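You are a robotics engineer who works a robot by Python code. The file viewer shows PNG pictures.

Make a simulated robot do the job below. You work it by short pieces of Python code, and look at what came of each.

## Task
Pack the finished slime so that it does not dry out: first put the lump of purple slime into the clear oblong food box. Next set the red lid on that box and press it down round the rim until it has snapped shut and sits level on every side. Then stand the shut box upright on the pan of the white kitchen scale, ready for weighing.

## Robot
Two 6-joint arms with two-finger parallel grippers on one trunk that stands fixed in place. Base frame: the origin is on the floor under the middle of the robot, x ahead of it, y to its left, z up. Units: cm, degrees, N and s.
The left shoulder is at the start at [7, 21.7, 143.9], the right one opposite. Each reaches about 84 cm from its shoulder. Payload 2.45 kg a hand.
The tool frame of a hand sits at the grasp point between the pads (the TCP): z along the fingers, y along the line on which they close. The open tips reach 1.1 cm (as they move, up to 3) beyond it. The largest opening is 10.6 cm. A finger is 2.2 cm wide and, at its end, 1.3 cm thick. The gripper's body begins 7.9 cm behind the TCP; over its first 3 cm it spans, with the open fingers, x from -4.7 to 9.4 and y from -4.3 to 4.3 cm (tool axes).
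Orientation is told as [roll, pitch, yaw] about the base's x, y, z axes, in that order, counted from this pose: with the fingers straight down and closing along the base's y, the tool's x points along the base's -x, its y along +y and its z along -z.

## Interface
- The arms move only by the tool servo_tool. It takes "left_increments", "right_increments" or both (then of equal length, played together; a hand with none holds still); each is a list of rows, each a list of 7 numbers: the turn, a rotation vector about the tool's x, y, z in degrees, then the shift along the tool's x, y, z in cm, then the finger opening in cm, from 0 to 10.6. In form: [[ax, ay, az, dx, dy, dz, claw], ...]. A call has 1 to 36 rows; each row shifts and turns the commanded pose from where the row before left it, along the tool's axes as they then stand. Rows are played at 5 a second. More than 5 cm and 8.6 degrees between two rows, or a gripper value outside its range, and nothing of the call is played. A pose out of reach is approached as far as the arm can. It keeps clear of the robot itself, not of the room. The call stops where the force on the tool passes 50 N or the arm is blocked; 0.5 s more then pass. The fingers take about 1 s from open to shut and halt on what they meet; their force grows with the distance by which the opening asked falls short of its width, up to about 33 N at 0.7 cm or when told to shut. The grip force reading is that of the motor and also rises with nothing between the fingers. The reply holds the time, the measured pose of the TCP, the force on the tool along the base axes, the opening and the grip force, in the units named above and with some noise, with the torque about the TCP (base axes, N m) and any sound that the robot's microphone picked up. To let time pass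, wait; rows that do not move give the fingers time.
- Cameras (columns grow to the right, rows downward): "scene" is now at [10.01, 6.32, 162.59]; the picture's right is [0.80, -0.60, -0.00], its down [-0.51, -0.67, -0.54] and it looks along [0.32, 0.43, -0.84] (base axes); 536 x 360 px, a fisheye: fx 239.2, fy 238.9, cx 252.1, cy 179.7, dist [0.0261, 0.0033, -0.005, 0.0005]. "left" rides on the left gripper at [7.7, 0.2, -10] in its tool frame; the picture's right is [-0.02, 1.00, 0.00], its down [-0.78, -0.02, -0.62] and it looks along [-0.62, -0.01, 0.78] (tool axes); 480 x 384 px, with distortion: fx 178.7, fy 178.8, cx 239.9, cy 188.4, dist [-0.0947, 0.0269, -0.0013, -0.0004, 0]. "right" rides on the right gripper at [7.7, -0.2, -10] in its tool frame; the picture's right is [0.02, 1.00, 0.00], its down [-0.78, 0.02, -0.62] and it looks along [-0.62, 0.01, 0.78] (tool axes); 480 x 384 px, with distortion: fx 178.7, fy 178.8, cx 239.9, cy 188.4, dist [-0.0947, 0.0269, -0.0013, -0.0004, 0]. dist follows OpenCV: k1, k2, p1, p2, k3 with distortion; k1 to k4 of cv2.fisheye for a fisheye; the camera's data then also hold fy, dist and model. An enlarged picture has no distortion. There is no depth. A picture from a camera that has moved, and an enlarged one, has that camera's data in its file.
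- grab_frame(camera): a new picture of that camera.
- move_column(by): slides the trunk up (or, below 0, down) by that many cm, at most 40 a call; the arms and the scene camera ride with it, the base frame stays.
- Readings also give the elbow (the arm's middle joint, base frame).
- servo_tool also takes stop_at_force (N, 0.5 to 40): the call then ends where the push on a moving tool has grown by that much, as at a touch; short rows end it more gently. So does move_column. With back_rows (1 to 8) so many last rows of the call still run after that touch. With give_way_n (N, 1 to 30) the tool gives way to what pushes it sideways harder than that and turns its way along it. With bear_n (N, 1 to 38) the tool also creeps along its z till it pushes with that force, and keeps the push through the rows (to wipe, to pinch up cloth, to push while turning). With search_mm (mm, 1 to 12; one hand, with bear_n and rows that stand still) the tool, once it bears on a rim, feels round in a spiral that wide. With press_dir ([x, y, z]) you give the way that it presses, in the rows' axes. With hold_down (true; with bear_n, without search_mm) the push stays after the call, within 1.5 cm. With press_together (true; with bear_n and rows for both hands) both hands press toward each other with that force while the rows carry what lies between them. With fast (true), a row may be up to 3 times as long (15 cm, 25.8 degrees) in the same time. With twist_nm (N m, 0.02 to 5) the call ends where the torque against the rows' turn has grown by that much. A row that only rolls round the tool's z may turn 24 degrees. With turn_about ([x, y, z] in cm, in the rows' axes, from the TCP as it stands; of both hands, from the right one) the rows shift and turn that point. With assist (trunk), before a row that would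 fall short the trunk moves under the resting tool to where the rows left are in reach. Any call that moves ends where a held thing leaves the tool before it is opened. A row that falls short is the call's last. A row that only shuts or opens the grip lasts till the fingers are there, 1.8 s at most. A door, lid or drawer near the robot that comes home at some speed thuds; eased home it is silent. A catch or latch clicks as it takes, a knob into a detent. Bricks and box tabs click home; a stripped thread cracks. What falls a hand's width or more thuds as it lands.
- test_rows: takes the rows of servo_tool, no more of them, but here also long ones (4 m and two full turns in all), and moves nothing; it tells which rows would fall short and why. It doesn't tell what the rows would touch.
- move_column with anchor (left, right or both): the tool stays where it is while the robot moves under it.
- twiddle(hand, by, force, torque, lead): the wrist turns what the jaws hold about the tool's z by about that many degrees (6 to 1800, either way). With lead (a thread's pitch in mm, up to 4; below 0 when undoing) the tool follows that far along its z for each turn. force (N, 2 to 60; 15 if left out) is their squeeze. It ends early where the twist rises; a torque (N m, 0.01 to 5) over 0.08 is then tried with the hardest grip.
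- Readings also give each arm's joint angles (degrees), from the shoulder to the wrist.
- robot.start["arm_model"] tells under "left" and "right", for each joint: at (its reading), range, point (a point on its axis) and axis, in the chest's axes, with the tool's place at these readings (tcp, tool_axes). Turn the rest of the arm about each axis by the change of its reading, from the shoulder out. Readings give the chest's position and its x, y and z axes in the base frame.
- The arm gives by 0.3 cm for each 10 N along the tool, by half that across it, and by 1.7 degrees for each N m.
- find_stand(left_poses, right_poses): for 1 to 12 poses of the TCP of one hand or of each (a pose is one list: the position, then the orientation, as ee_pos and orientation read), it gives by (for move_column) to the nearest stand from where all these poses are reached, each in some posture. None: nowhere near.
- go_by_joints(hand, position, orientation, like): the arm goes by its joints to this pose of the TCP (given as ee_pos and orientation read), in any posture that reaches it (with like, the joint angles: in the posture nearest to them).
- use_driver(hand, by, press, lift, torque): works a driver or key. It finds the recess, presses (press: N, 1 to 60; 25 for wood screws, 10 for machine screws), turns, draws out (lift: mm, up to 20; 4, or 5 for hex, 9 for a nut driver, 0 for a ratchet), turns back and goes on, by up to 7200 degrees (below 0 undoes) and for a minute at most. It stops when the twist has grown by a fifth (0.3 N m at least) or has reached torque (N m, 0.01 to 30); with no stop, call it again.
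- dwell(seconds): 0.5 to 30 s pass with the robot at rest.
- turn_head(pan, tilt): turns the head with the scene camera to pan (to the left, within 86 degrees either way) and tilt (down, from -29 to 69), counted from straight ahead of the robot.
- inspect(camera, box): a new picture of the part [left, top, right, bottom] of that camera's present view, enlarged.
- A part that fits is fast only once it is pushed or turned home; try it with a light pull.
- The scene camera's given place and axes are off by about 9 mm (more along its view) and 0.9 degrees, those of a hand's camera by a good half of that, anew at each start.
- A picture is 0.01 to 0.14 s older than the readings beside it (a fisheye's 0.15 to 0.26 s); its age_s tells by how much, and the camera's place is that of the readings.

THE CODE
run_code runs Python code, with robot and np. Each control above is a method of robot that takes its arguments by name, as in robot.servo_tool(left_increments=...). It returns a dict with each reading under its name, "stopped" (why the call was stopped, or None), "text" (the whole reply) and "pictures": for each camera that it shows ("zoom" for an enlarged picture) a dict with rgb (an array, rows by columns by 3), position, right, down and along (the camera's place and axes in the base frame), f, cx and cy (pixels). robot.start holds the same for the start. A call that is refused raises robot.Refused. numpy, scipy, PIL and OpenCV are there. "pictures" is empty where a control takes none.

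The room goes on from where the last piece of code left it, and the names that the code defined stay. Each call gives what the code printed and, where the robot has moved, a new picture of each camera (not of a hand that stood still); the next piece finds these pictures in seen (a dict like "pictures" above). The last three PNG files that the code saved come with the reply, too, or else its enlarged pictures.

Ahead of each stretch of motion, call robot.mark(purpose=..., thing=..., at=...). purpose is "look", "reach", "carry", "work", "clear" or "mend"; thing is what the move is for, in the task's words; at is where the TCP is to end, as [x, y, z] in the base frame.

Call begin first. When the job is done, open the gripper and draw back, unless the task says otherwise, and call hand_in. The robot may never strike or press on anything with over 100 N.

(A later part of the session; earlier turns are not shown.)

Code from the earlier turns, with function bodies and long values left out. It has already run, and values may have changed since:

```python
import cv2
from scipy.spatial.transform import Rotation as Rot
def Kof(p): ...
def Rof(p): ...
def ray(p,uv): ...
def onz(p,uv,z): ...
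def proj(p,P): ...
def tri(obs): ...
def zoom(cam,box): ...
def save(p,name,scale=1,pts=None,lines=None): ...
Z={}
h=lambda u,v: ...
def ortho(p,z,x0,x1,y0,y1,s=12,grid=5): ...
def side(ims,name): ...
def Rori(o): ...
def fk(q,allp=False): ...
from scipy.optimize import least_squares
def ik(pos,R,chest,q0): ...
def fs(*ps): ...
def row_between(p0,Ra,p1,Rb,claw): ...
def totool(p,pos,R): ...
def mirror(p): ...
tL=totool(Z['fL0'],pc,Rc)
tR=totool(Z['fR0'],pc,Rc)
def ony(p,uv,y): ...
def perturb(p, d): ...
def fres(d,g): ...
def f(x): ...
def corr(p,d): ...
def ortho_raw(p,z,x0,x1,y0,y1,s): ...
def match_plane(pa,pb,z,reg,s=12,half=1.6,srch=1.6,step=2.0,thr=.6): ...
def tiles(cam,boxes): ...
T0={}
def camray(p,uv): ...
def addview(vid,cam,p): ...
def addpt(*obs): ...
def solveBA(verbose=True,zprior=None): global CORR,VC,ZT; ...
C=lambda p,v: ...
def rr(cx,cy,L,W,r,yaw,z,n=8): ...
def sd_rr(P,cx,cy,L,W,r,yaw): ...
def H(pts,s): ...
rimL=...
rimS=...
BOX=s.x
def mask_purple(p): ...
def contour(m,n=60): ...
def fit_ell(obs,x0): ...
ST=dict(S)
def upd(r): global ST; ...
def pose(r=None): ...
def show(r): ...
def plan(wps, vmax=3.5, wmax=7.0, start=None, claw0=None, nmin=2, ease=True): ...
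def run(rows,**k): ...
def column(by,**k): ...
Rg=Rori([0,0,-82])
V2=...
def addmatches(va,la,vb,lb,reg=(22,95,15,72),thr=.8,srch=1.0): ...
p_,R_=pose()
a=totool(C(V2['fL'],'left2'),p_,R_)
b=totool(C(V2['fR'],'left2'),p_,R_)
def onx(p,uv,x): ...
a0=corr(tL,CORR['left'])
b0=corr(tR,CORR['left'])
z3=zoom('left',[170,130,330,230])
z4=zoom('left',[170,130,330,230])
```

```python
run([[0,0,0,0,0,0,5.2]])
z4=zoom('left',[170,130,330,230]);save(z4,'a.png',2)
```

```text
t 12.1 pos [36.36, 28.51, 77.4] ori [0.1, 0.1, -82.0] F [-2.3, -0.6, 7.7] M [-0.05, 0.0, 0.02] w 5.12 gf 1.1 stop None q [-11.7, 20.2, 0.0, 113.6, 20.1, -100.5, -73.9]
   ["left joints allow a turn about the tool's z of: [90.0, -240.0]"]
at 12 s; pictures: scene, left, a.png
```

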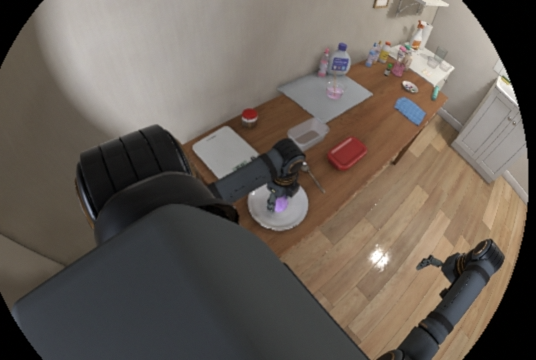

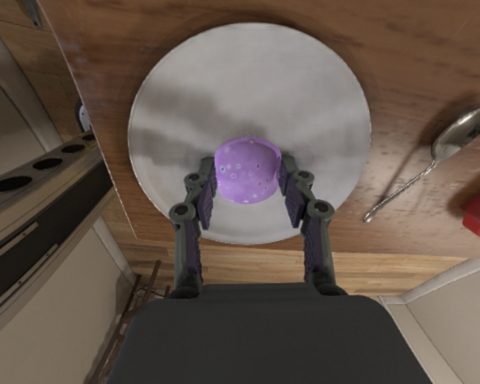

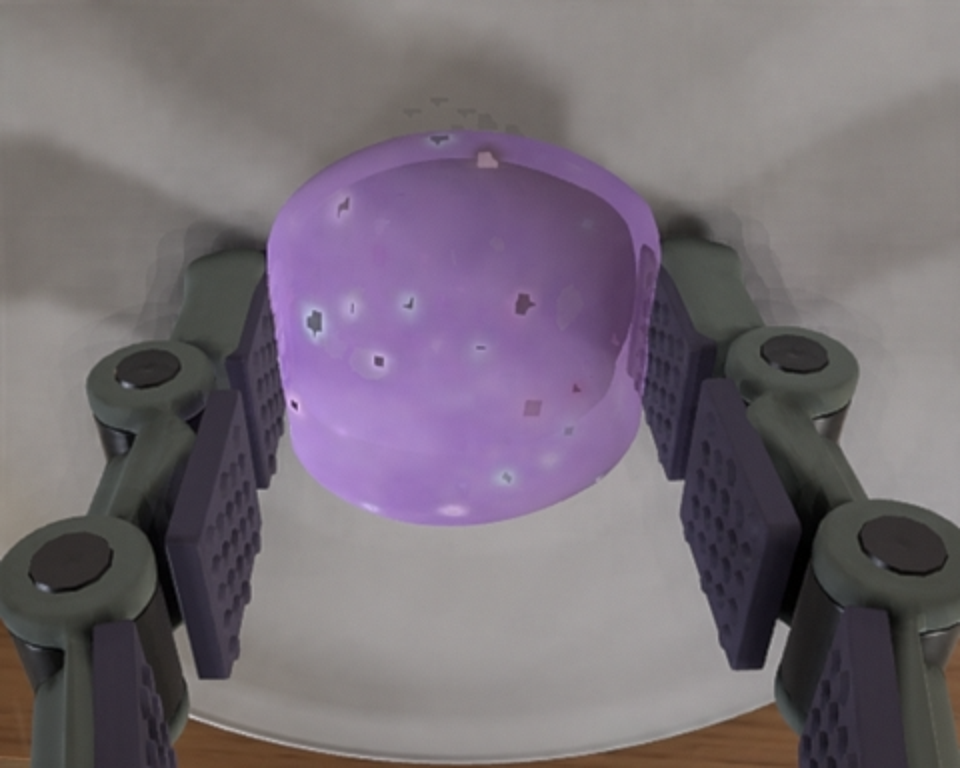

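```python
run([[0,0,0,0,0,-.3,4.5],[0,0,0,0,0,0,4.5]])
robot.mark(purpose='carry',thing='lump of purple slime',at=[62.5,42.5,77.5])
run([[0,0,0,0,0,-d,4.5] for d in(.4,.8,1.2,1.2,.6)])
z4=zoom('left',[170,130,330,230]);save(z4,'a.png',2)
z5=zoom('scene',[250,165,315,230]);save(z5,'b.png',1.5)
```

```text
t 13.7 pos [36.56, 28.51, 77.54] ori [-0.2, 0.0, -82.1] F [-0.7, 0.7, -1.1] M [0.01, 0.0, -0.02] w 4.28 gf 0.8 stop None q [-11.5, 20.5, 0.0, 113.8, 20.5, -100.8, -73.8]
   ["left joints allow a turn about the tool's z of: [90.0, -240.0]"]
t 15.3 pos [36.43, 28.54, 81.63] ori [-0.1, 0.0, -82.1] F [-0.6, 0.3, -1.0] M [0.0, 0.01, 0.01] w 4.28 gf 0.1 stop None q [-10.2, 24.7, 0.0, 119.4, 25.4, -106.5, -69.7]
   ["left joints allow a turn about the tool's z of: [100.0, -240.0]"]
at 15 s; pictures: scene, left, a.png, b.png
```

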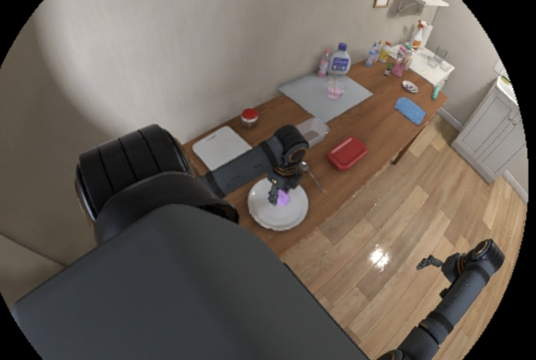

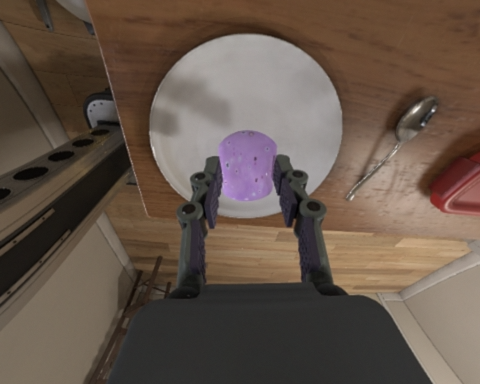

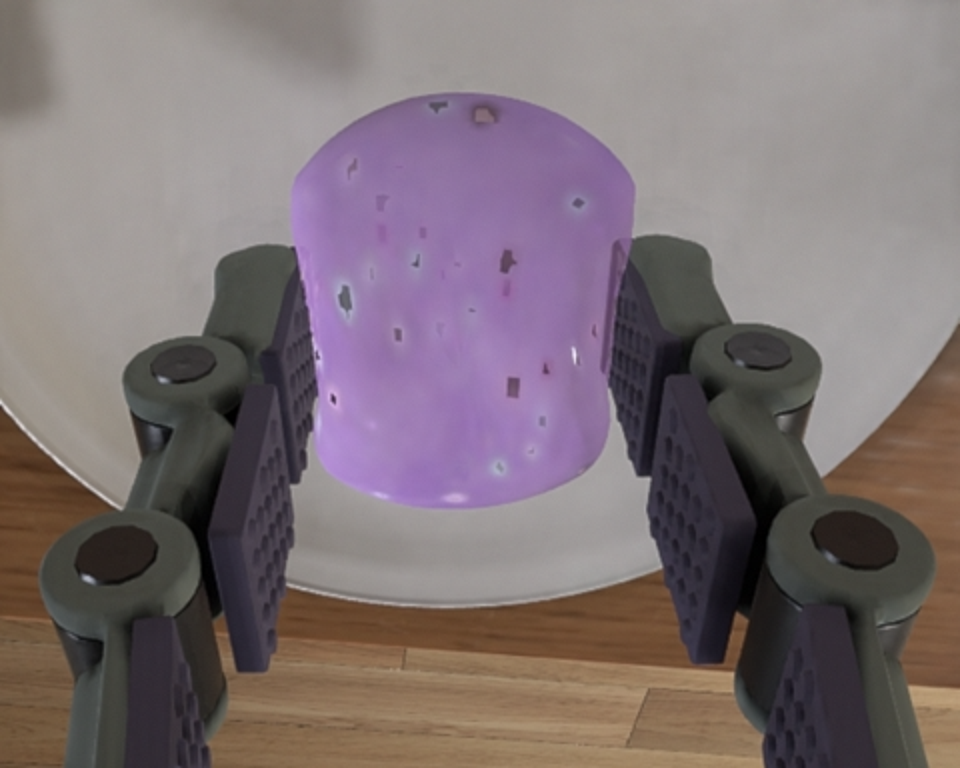

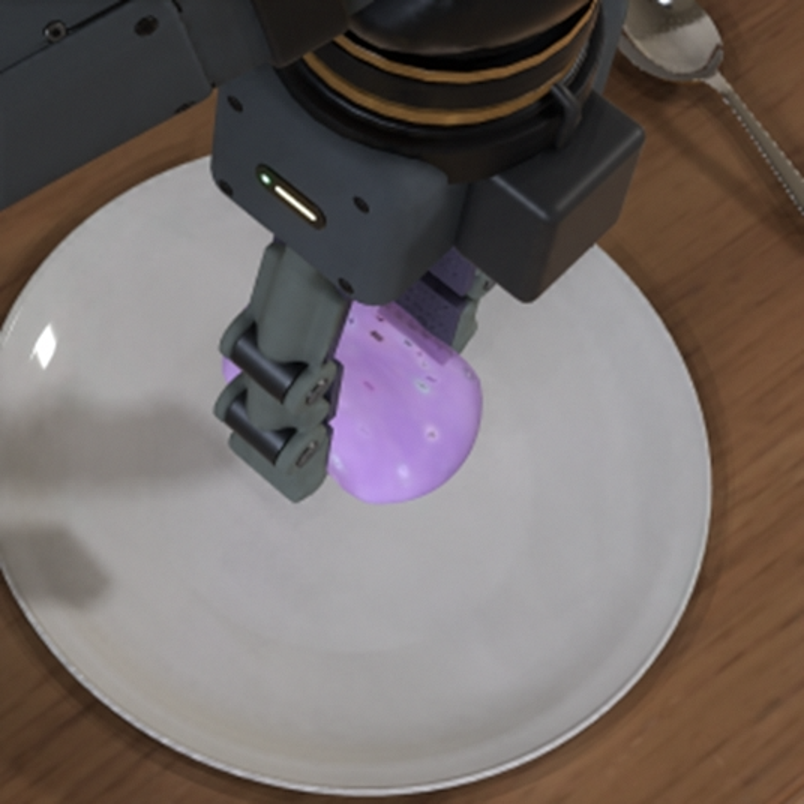

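```python
p_,R_=pose()
a=totool(C(z4,'left2'),p_,R_);b=totool(C(z5,'scene2'),p_,R_)
ca=contour(mask_purple(z4));print('x extents on z=2',onz(a,ca,2.0)[:,0].min(),onz(a,ca,2.0)[:,0].max())
print('speck -x',tri([(a,h(499,466)),(b,(np.array([423,386])+.5)/1.5-.5)]),tri([(a,h(455,497)),(b,(np.array([432,434])+.5)/1.5-.5)]))
s=least_squares(lambda x:np.concatenate([sd_rr(onz(p,uv,x[6]),*x[:6]) for p,uv in [(C(Z['l_box2'],'left0'),rimL),(C(Z['s_box2'],'scene0'),rimS)]]),BOX);BOX=s.x;print(BOX)
Rb=Rori([0,0,-90+BOX[5]])
rows=plan([([42,31.5,85.5],Rori([0,0,-84]),4.5),([54,38,87.4],Rori([0,0,-89]),4.5),([62.4,42.45,87.4],Rb,4.5)],claw0=4.5,vmax=3.0)
t=robot.test_rows(left_increments=rows)['text'];print(len(rows),t)
if 'every row' in t:
    run(rows)
    V4=dict(st=ST,z=zoom('left',[150,80,350,240]),left=tiles('left',[[60,20,180,140],[310,20,430,140],[180,20,310,110],[170,195,330,290],[60,130,170,240],[330,130,440,240]]),scene=tiles('scene',[[280,95,375,185]]))
    save(V4['z'],'a.png',2);save(V4['scene'][0],'b.png',2)
```

```text
x extents on z=2 -2.9415538857043355 3.6810268562029833
speck -x (array([-1.63,  0.69,  1.46]), [0.0, 0.0]) (array([-2.55,  0.05,  1.85]), [0.01, 0.01])
[62.9  42.4  16.37  8.99  2.57 -2.41 79.55]
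12 every row is in reach
t 18.8 pos [62.54, 42.34, 87.63] ori [0.1, 0.4, -92.5] F [0.2, 0.2, 0.3] M [-0.02, 0.0, 0.01] w 4.26 gf 0.3 stop None q [54.2, 21.1, 0.0, 38.3, 11.9, -93.9, -108.9]
   ["left joints allow a turn about the tool's z of: [60.0, -280.0]"]
at 19 s; pictures: scene, left, a.png, b.png
```

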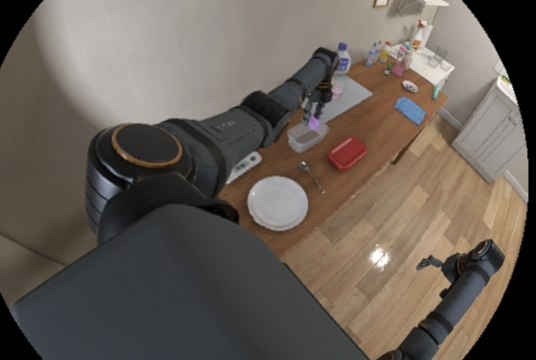

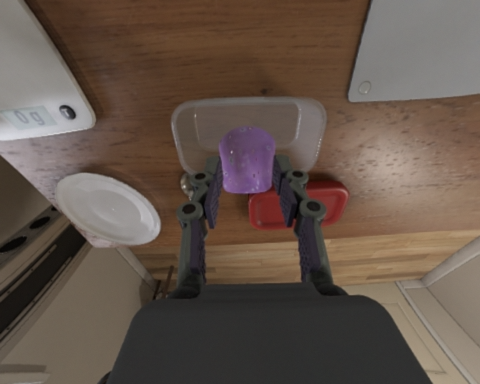

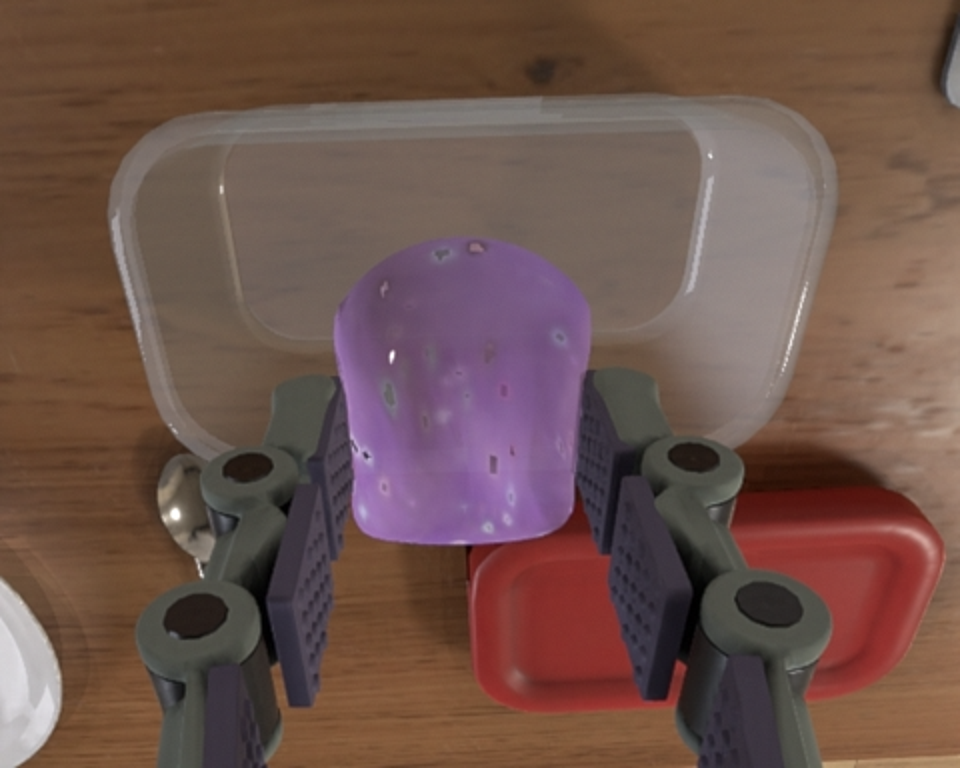

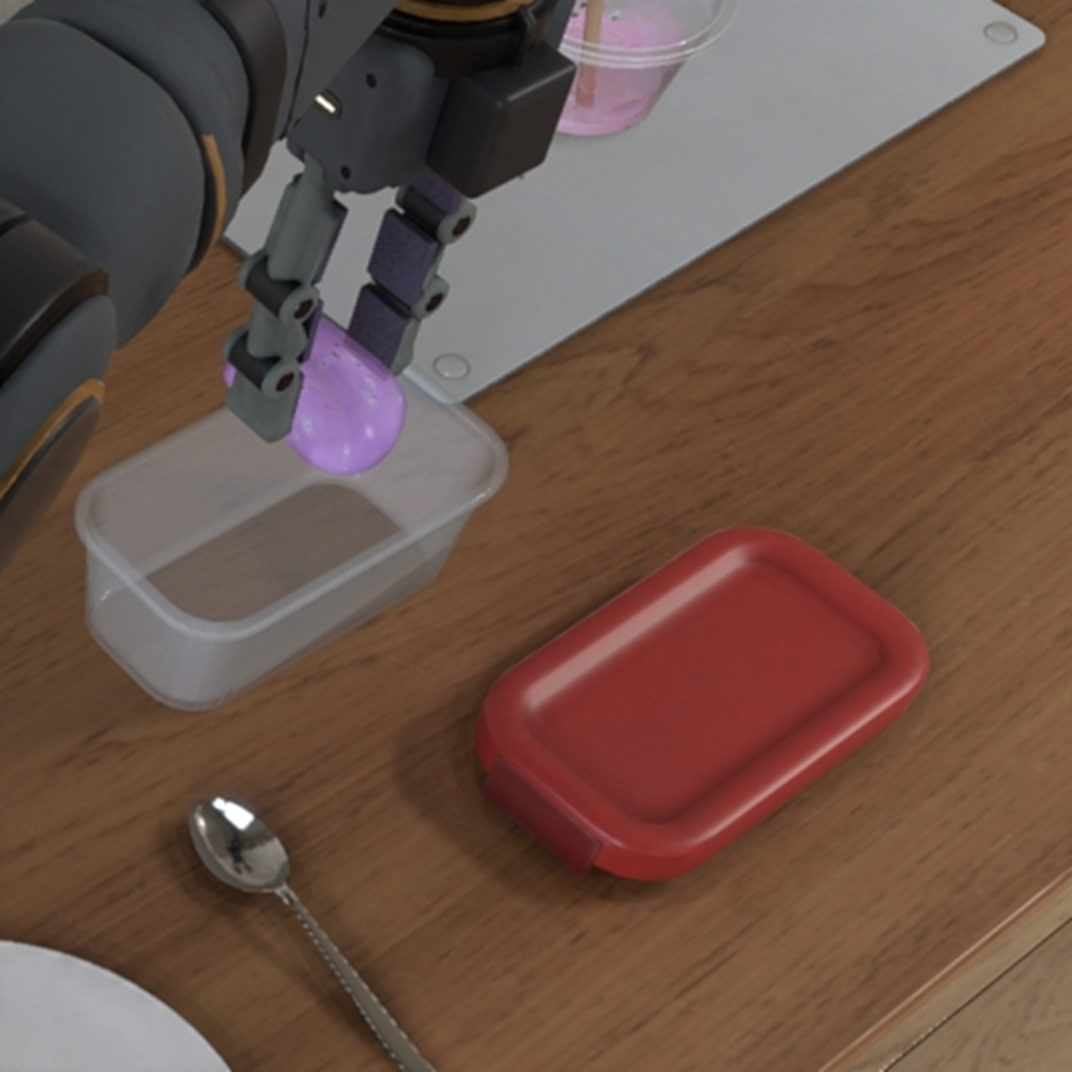

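```python
a=C(V4['z'],'left2')
e=onz(a,[h(465,238),h(465,543)],85.0);print(e)
e2=onz(a,[h(465,238),h(465,543)],84.3);print(e2)
print('rim +y',onz(a,[h(465,97),h(112,210),h(837,190)],79.55))
if e[0,1]<46.3:
    column(-10)
    z6=zoom('left',[150,80,350,240]);save(z6,'a.png',2)
    z7=zoom('scene',[280,95,375,185]);save(z7,'b.png',2)
```

```text
[[62.76 46.12 85.  ]
 [62.49 39.88 85.  ]]
[[62.77 45.88 84.3 ]
 [62.49 39.3  84.3 ]]
rim +y [[62.99 47.13 79.55]
 [55.13 45.44 79.55]
 [70.98 44.75 79.55]]
t 20.8 pos [62.5, 42.45, 77.81] ori [0.1, 0.3, -92.5] F [0.6, 0.4, 1.1] M [0.02, -0.05, 0.04] w 4.5 gf 0.1 stop None q [54.5, 21.2, 0.0, 38.0, 12.0, -94.0, -109.0]
at 21 s; pictures: scene, right, left, a.png, b.png
```

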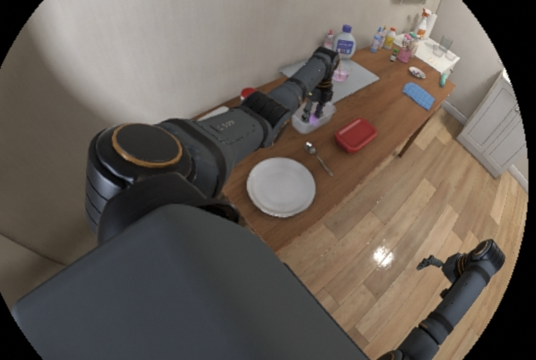

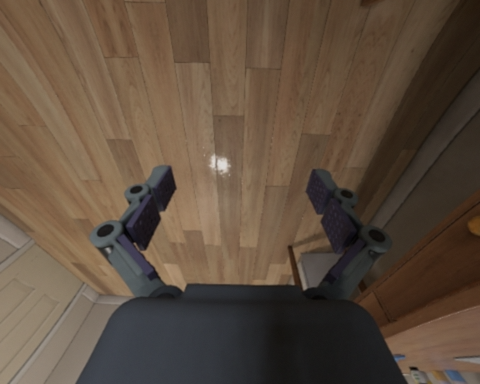

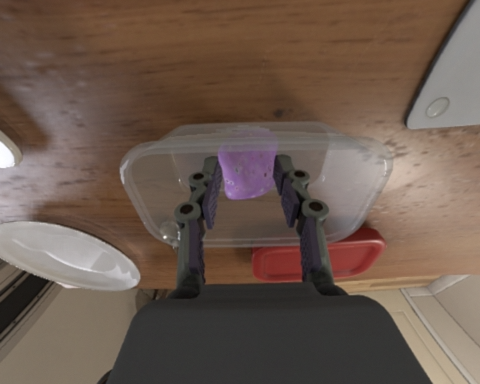

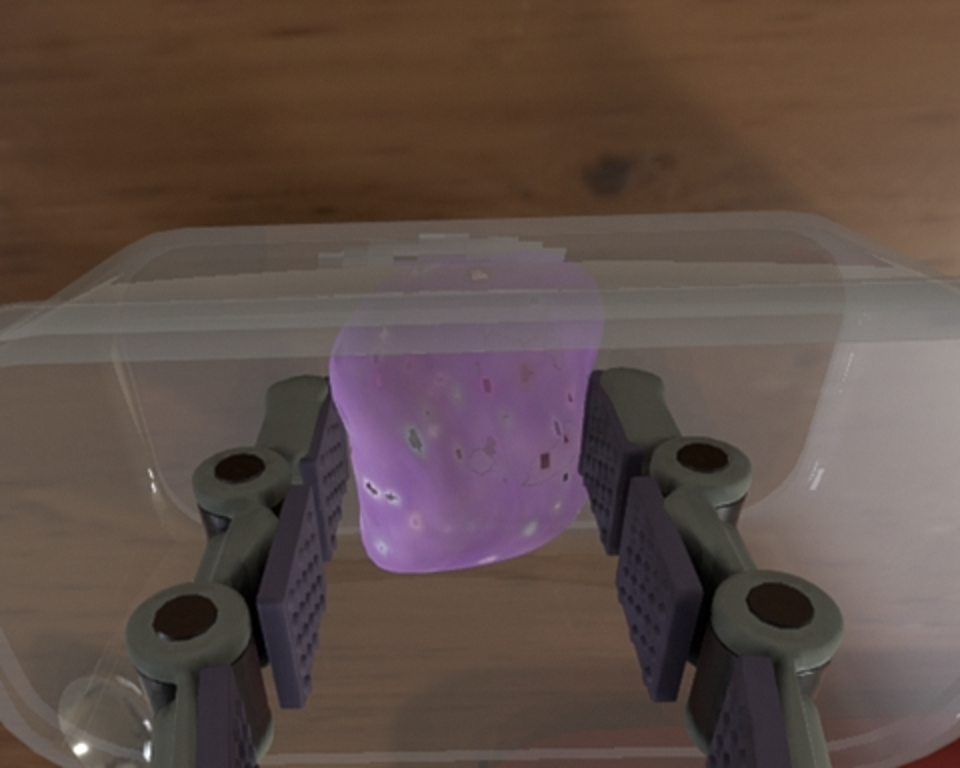

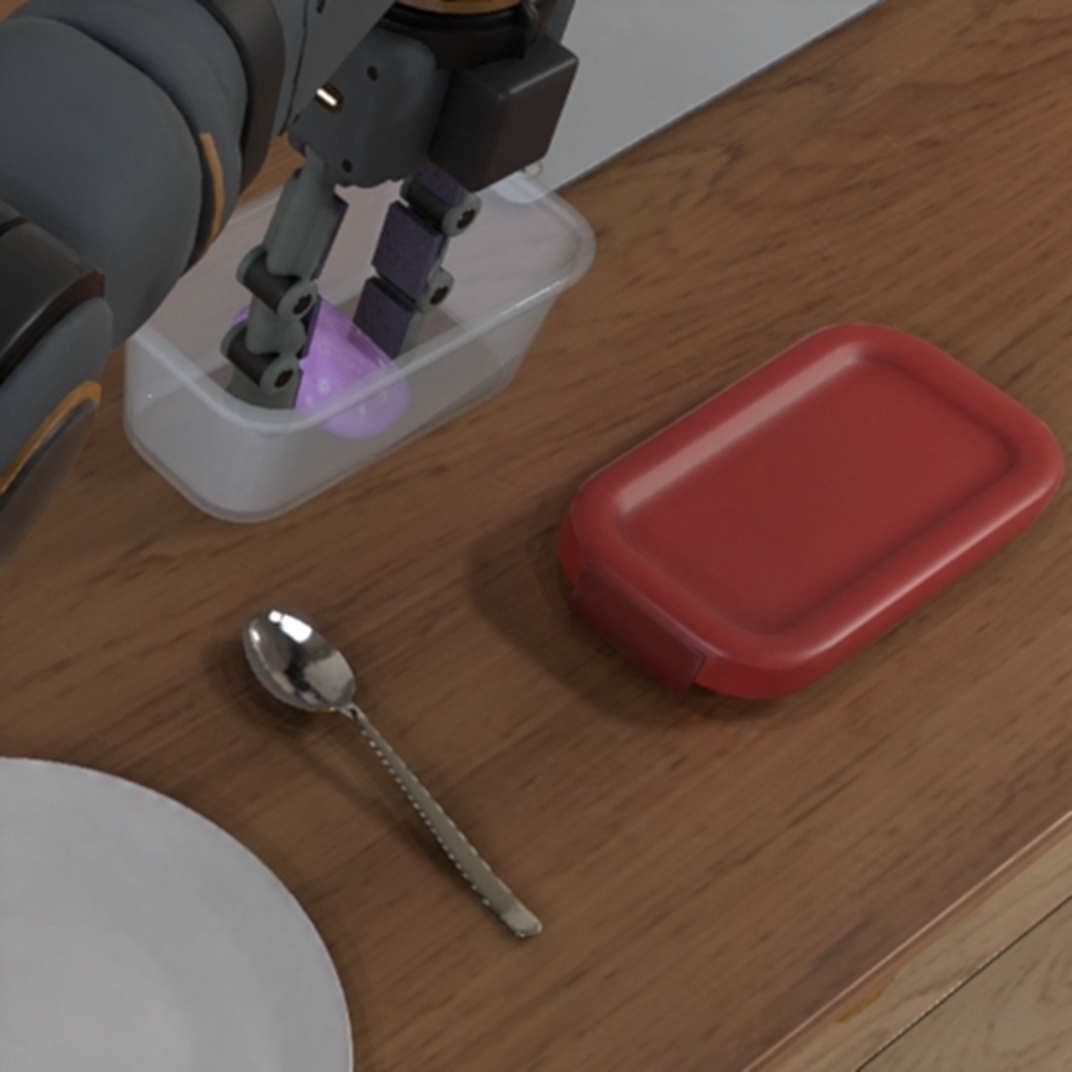

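```python
robot.mark(purpose='clear',thing='lump of purple slime',at=[62.5,42.4,85.5])
run([[0,0,0,0,0,0,7.6],[0,0,0,0,0,0,7.6]]+[[0,0,0,0,0,-d,7.6] for d in(.6,1.4,2.0,2.0,1.6)])
V5=dict(st=ST,z=zoom('left',[150,80,350,240]),left=tiles('left',[[60,20,180,140],[310,20,430,140],[180,20,310,110],[200,175,360,270],[330,130,440,240]]),scene=tiles('scene',[[280,85,385,180],[285,95,340,145],[330,110,385,160]]))
save(V5['z'],'a.png',2);save(V5['scene'][0],'b.png',2)
```

```text
t 23.1 pos [62.6, 42.49, 85.25] ori [0.1, 0.0, -92.4] F [0.5, -0.5, 0.6] M [0.0, 0.02, -0.02] w 7.59 gf 0.0 stop None q [57.0, 22.4, 0.0, 47.0, 12.4, -105.4, -108.2]
   ["left joints allow a turn about the tool's z of: [60.0, -280.0]"]
at 23 s; pictures: scene, left, a.png, b.png
```

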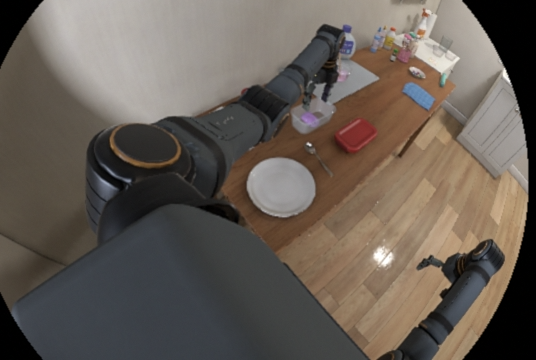

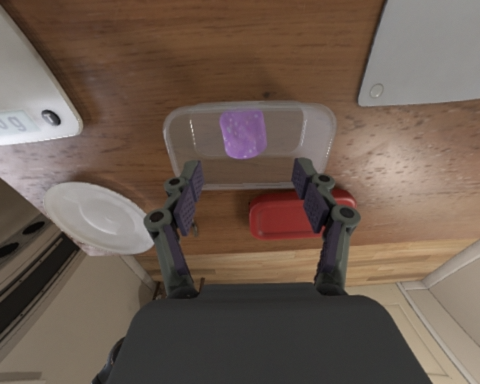

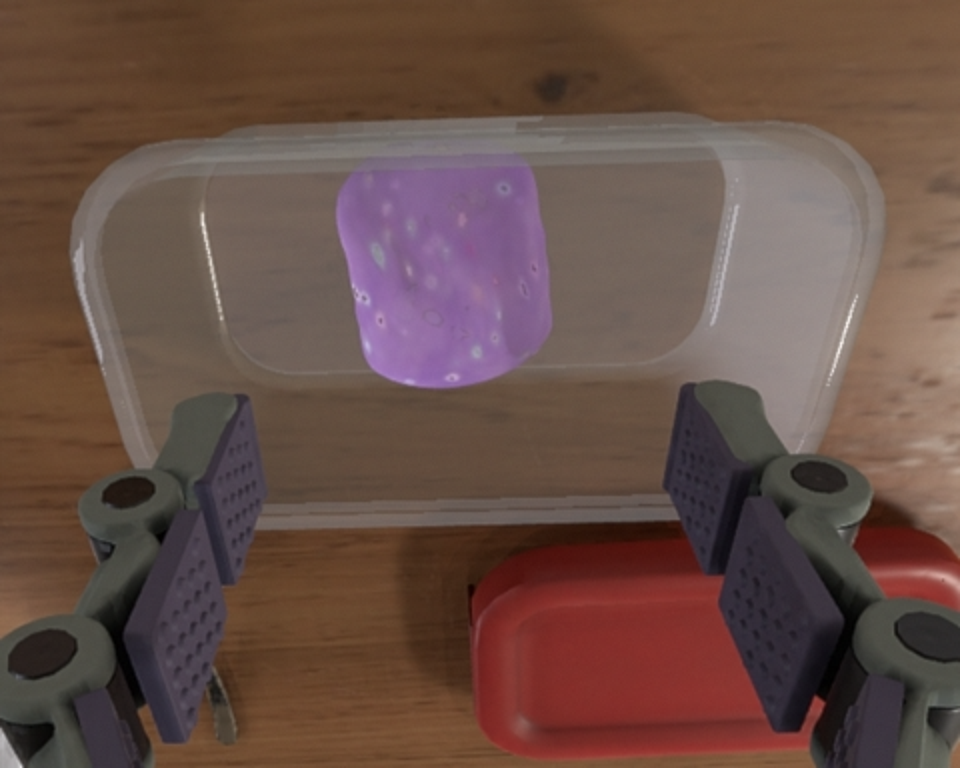

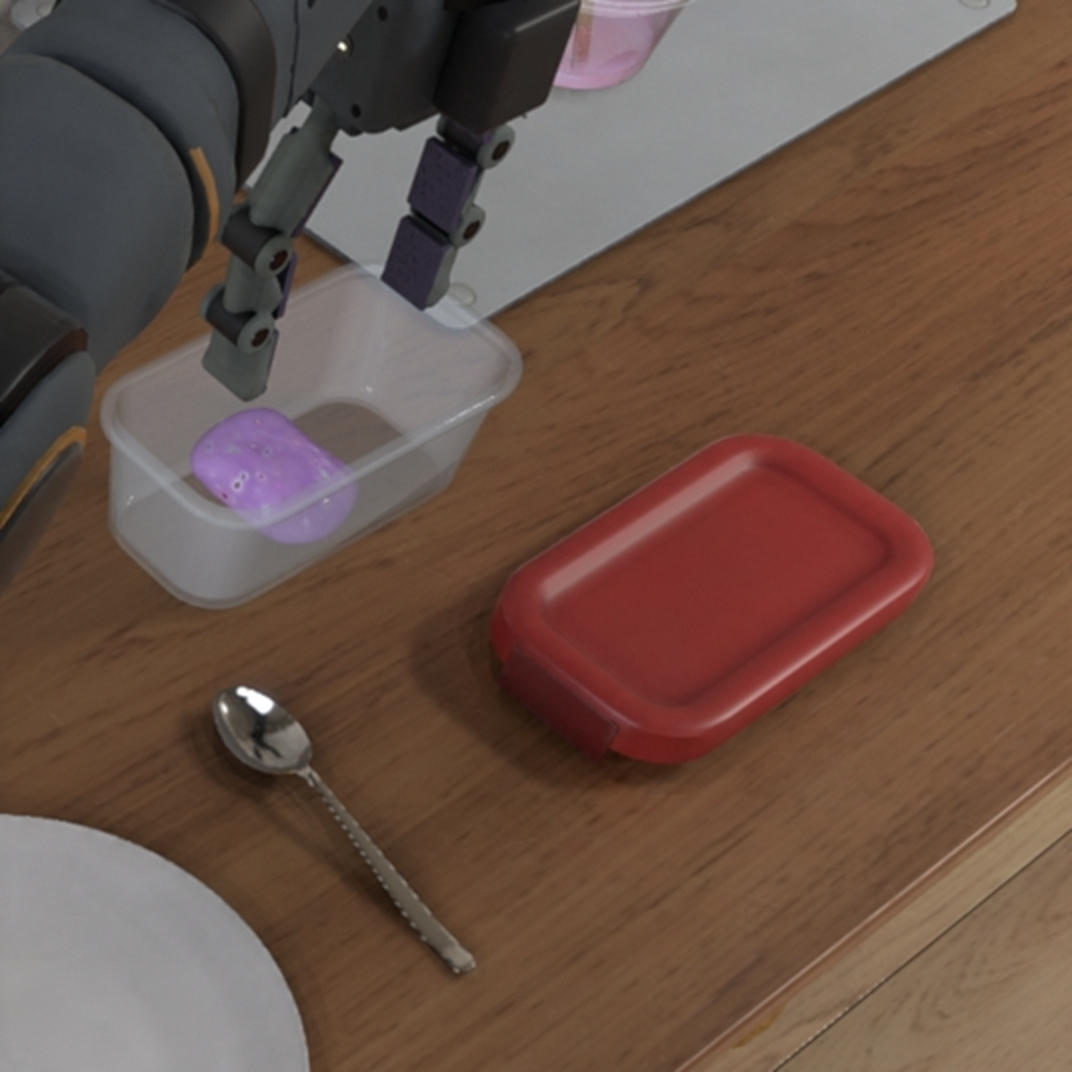

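```python
addview('left4','left',V4['left'][0]);addview('left5','left',V5['left'][0]);addview('scene4','scene',V4['scene'][0]);addview('scene5','scene',V5['scene'][0])
addmatches('left4',V4['left'],'left0',T0['left']);addmatches('left5',V5['left'],'left0',T0['left']);addmatches('left5',V5['left'],'scene0',T0['scene'])
addmatches('left4',V4['left'],'scene4',V4['scene']);addmatches('scene4',V4['scene'],'scene0',T0['scene'])
addmatches('scene5',V5['scene'],'scene0',T0['scene']);addmatches('scene5',V5['scene'],'left0',T0['left']);addmatches('scene5',V5['scene'],'left5',V5['left']);addmatches('scene5',V5['scene'],'right0',T0['right'])
_=solveBA()
def mask_red(p):
    a=np.array(p['rgb'],float)+1;m=(a[...,0]/a[...,1]>1.95)&(a[...,2]/a[...,1]>.8)&(a[...,0]>45)
    m=cv2.morphologyEx(m.astype(np.uint8),cv2.MORPH_CLOSE,np.ones((5,5),np.uint8))
    return m>0
rim5=H([(71,240),(85,195),(125,155),(190,139),(760,122),(820,128),(865,160),(885,215),(875,275),(850,360),(820,450),(660,521),(500,525),(300,530),(130,460),(100,370),(80,295)],2)
rim4=H([(110,205),(122,165),(160,125),(220,112),(720,96),(780,103),(820,135),(837,185),(826,255),(800,345),(778,410),(745,440),(190,445),(160,410),(135,330),(118,260)],2)
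obsrim=[(C(Z['l_box2'],'left0'),rimL),(C(Z['s_box2'],'scene0'),rimS),(C(V5['z'],'left5'),rim5),(C(V4['z'],'left4'),rim4)]
def fitrim(obs,x0,fix=None):
    def f(x):
        r=[sd_rr(onz(p,uv,x[6]),*x[:6]) for p,uv in obs]
        if fix is not None:r.append((x[fix]-x0[fix])*100)
        return np.concatenate(r)
    s=least_squares(f,x0);return s.x,np.sqrt(np.mean(s.fun**2))
BOX,e=fitrim(obsrim,BOX);print('all',BOX,e)
for o in obsrim: print(fitrim([o],BOX,[2,3,4,6]))
save(C(V5['z'],'left5'),'a.png',2,lines=[rr(*BOX)]);save(C(V5['scene'][1],'scene5'),'b.png',2,lines=[rr(*BOX)]);save(V5['scene'][2],'c.png',2)
```

```text
left4 left0 61
left5 left0 32
left5 scene0 41
left4 scene4 11
scene4 scene0 158
scene5 scene0 260
scene5 left0 50
scene5 left5 37
scene5 right0 174
table z 73.59409162698802 +- 0.0872908092648475 rms 0.3599437804641859
left [-0.61 -0.2  -0.42  0.24 -0.18  0.34] [0.02 0.05 0.07 0.06 0.07 0.07]
scene [-0.38  0.42  0.73 -0.29  0.09 -0.03] [0.09 0.07 0.11 0.06 0.07 0.09]
right [-0.04 -0.12 -0.19  0.45 -0.37 -0.24] [0.11 0.11 0.1  0.1  0.11 0.12]
finger [ 1.05  1.07 -1.61 -2.24 -4.74  5.34  5.41]
view [[ 0.01 -0.02  0.   -0.01 -0.02  0.01]
 [-0.04 -0.    0.01  0.02  0.02 -0.02]
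 [-0.   -0.   -0.    0.04 -0.03 -0.02]
 [ 0.02  0.   -0.    0.07 -0.08 -0.  ]
 [-0.01 -0.02  0.03  0.01 -0.   -0.09]
 [ 0.05 -0.01  0.02 -0.04 -0.03  0.02]
 [ 0.02 -0.02  0.   -0.01  0.11  0.01]
 [-0.03  0.05 -0.06 -0.06 -0.01  0.03]
 [-0.03  0.   -0.03 -0.01  0.02 -0.01]
 [ 0.01  0.01  0.    0.02 -0.    0.  ]]
all [63.03 42.39 16.37  9.11  2.67 -2.43 79.43] 0.05495192882519764
(array([63.04, 42.4 , 16.37,  9.11,  2.67, -2.66, 79.43]), np.float64(0.061904943411251176))
(array([62.97, 42.36, 16.37,  9.11,  2.67, -1.79, 79.43]), np.float64(0.026506344368531914))
(array([63.03, 42.36, 16.37,  9.11,  2.67, -2.45, 79.43]), np.float64(0.032492381527491405))
(array([63.03, 42.4 , 16.37,  9.11,  2.67, -2.55, 79.43]), np.float64(0.038620801036415776))
at 23 s; pictures: a.png, b.png, c.png
```

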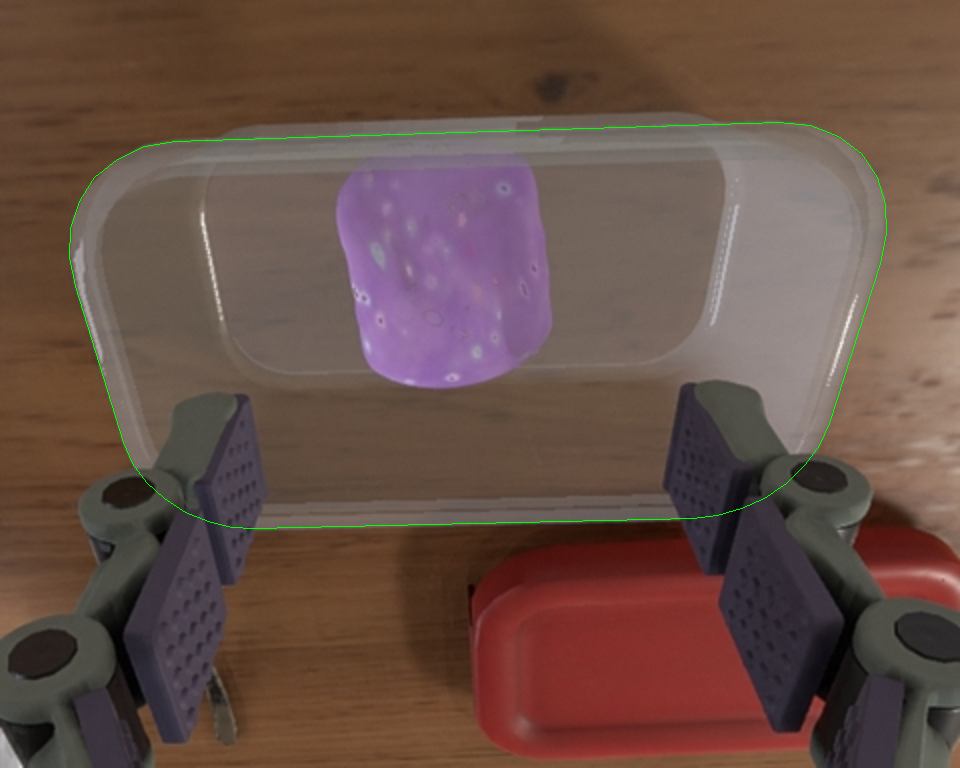

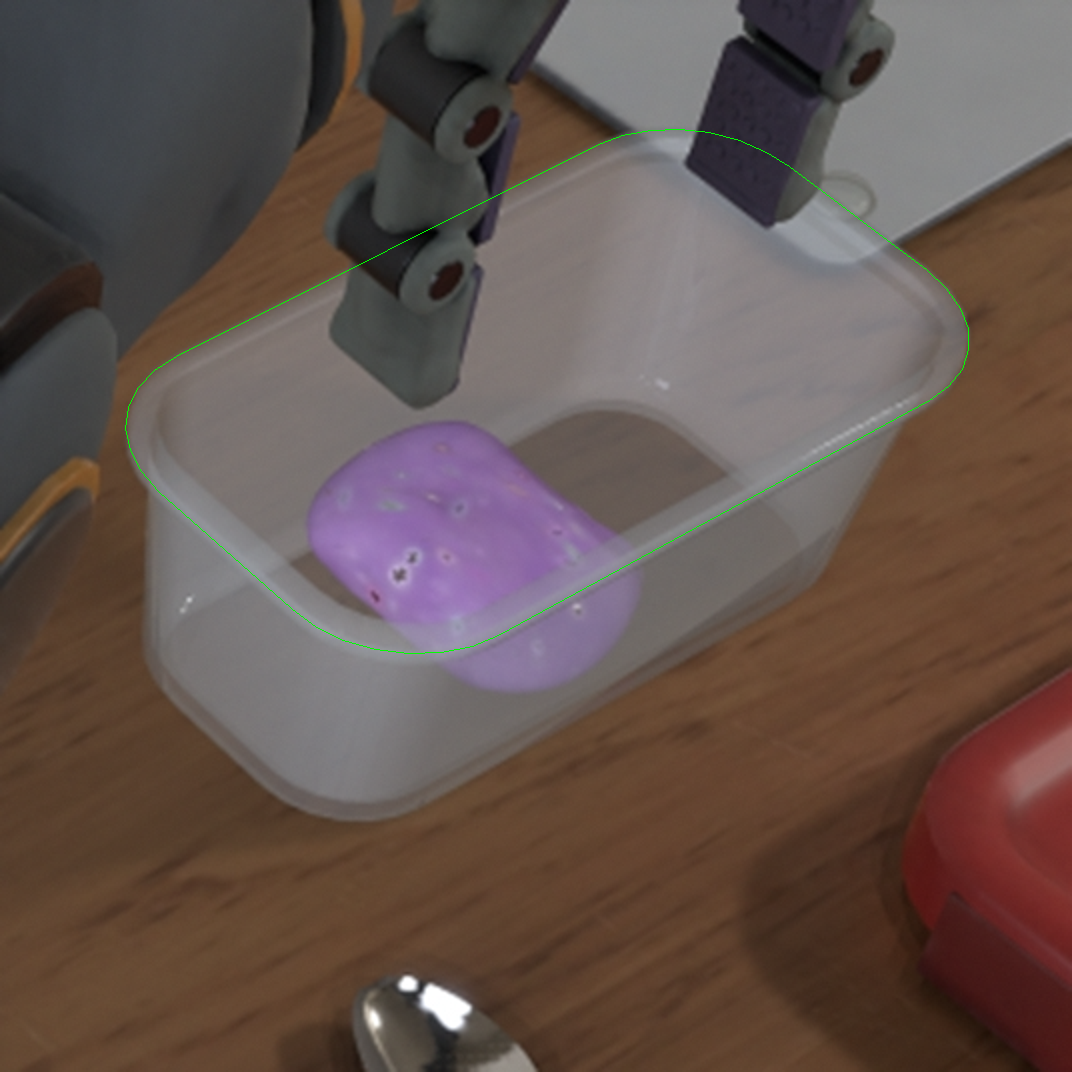

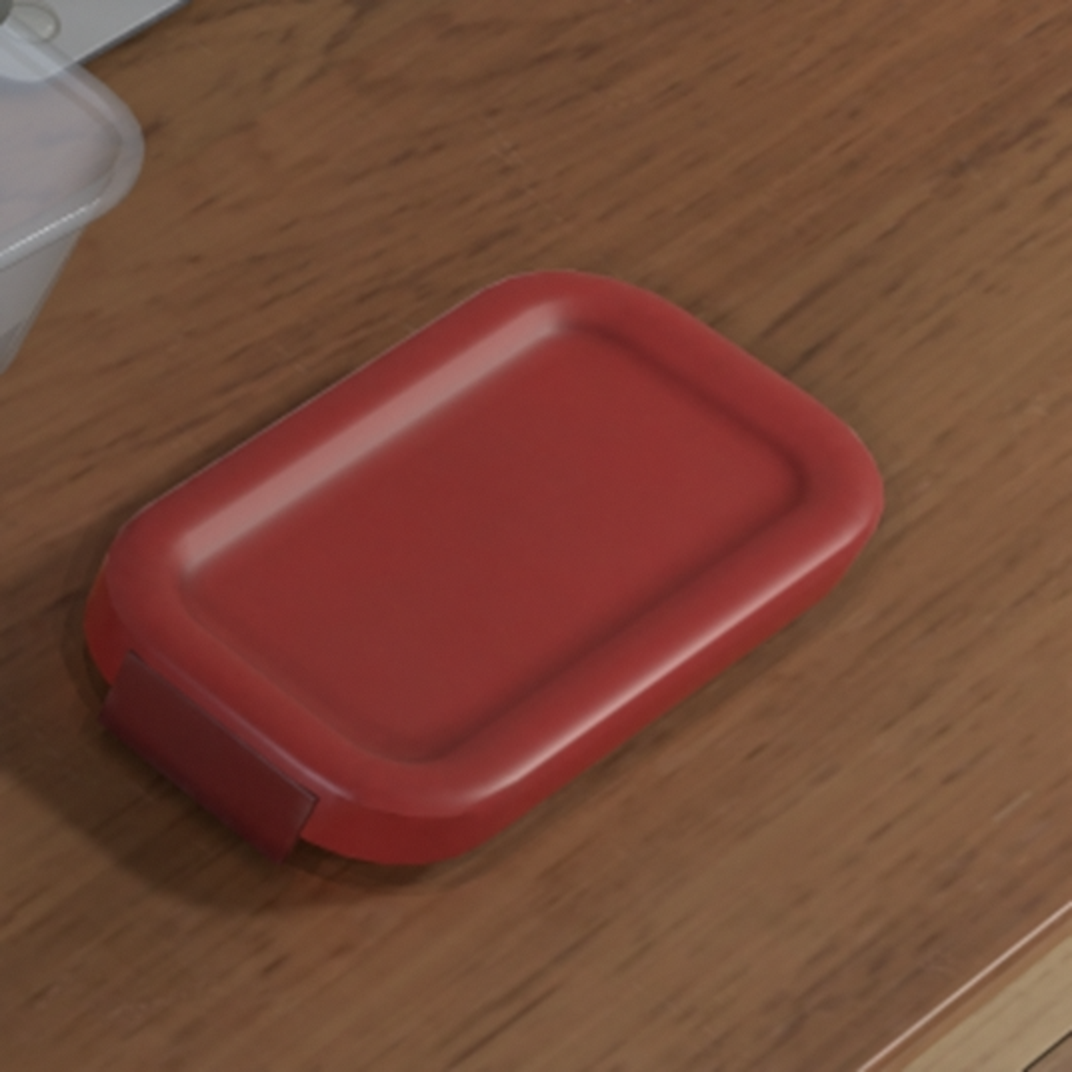

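```python
def lid_sd(p,uv,pos,R,g):
    # g: L,W,r,zb (skirt bottom, rel. to top), ch (chamfer height), ci (chamfer inset), flare
    L,W,r,zb,ch,ci,fl=g
    o=R.T@(p['position']-pos);v=ray(p,uv)@R;out=[]
    for z,ins in [(zb,-fl),((zb-ch)/2,-fl/2),(-ch,0),(-ch*.3,ci*.4),(0,ci)]:
        P=o+v*((z-o[2])/v[:,2])[:,None]
        out.append(sd_rr(P,0,0,L,W,r,0)+ins)
    return np.min(out,axis=0)
def sil(p,n=120):
    m=mask_red(p);c=contour(m,n)
    # edge lies half a pixel outside the contour
    d=c-c.mean(0);return c+.5*d/np.linalg.norm(d,axis=1,keepdims=True)
lobs=[(C(Z['s_lid2'],'scene0'),sil(Z['s_lid2'])),(C(Z['r_lid'],'right0'),sil(Z['r_lid'])),(C(V5['scene'][2],'scene5'),sil(V5['scene'][2])),(C(V4['scene'][0],'scene4'),sil(V4['scene'][0])),
 (C(Z['l_box'],'left0'),H([(300,334),(335,350),(360,385),(385,470),(413,600),(410,650),(390,676),(340,688),(270,690),(210,686),(170,670),(145,632),(128,585)],2)),
 (C(V5['z'],'left5'),H([(478,585),(505,560),(560,544),(680,540),(880,528),(925,535),(476,660),(479,720),(500,748),(560,757),(700,753),(780,750)],2)),
 (C(V4['z'],'left4'),H([(760,492),(860,487),(905,497),(935,530),(944,560),(925,620),(900,672),(865,692),(820,700),(600,711),(530,710),(490,695),(472,660)],2))]
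def lidR(x): return Rot.from_euler('ZYX',[x[3],x[4],x[5]],degrees=True).as_matrix()
def f(x):
    r=np.concatenate([lid_sd(p,uv,x[:3],lidR(x),x[6:]) for p,uv in lobs])
    return np.r_[r,(x[10]-.35)*.3,(x[11]-.45)*.3,x[12]*.3]
s=least_squares(f,[71.1,28.1,76.3,0,0,0,17.2,9.7,2.8,-2,.3,.4,0],loss='cauchy',f_scale=.04);LID=s.x;print(LID,np.median(np.abs(s.fun)))
def lidlines(pos,R,g):
    L,W,r,zb,ch,ci,fl=g
    return [rr(0,0,L+2*fl,W+2*fl,r+fl,0,zb)@R.T+pos,rr(0,0,L,W,r,0,-ch)@R.T+pos]
ln=lidlines(LID[:3],lidR(LID),LID[6:])
save(lobs[2][0],'a.png',2,lines=ln);save(lobs[1][0],'b.png',2,lines=ln);save(lobs[6][0],'c.png',2,lines=ln)
print('tab top -y',tri([(lobs[2][0],h(318,798)),(lobs[1][0],h(577,149)),(lobs[0][0],h(370,766))]))
print('tab top +y',tri([(lobs[2][0],h(130,651)),(lobs[1][0],h(765,154)),(lobs[4][0],h(264,351))]))
print('tab bot -y',tri([(lobs[2][0],h(282,862)),(lobs[1][0],h(502,115))]))
print('tab bot +y',tri([(lobs[2][0],h(101,720)),(lobs[4][0],h(277,311))]))
```

```text
[71.07 27.98 76.25  0.05  0.03 -0.17 17.09  9.74  3.08 -1.71  0.26  0.43 -0.07] 0.027169561528006456
tab top -y (array([62.6 , 25.49, 75.86]), [0.03, 0.01, 0.03])
tab top +y (array([62.66, 30.48, 75.72]), [0.04, 0.03, 0.04])
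tab bot -y (array([62.67, 25.52, 73.74]), [0.0, 0.0])
tab bot +y (array([62.72, 30.4 , 73.61]), [0.0, 0.0])
at 23 s; pictures: a.png, b.png, c.png
```

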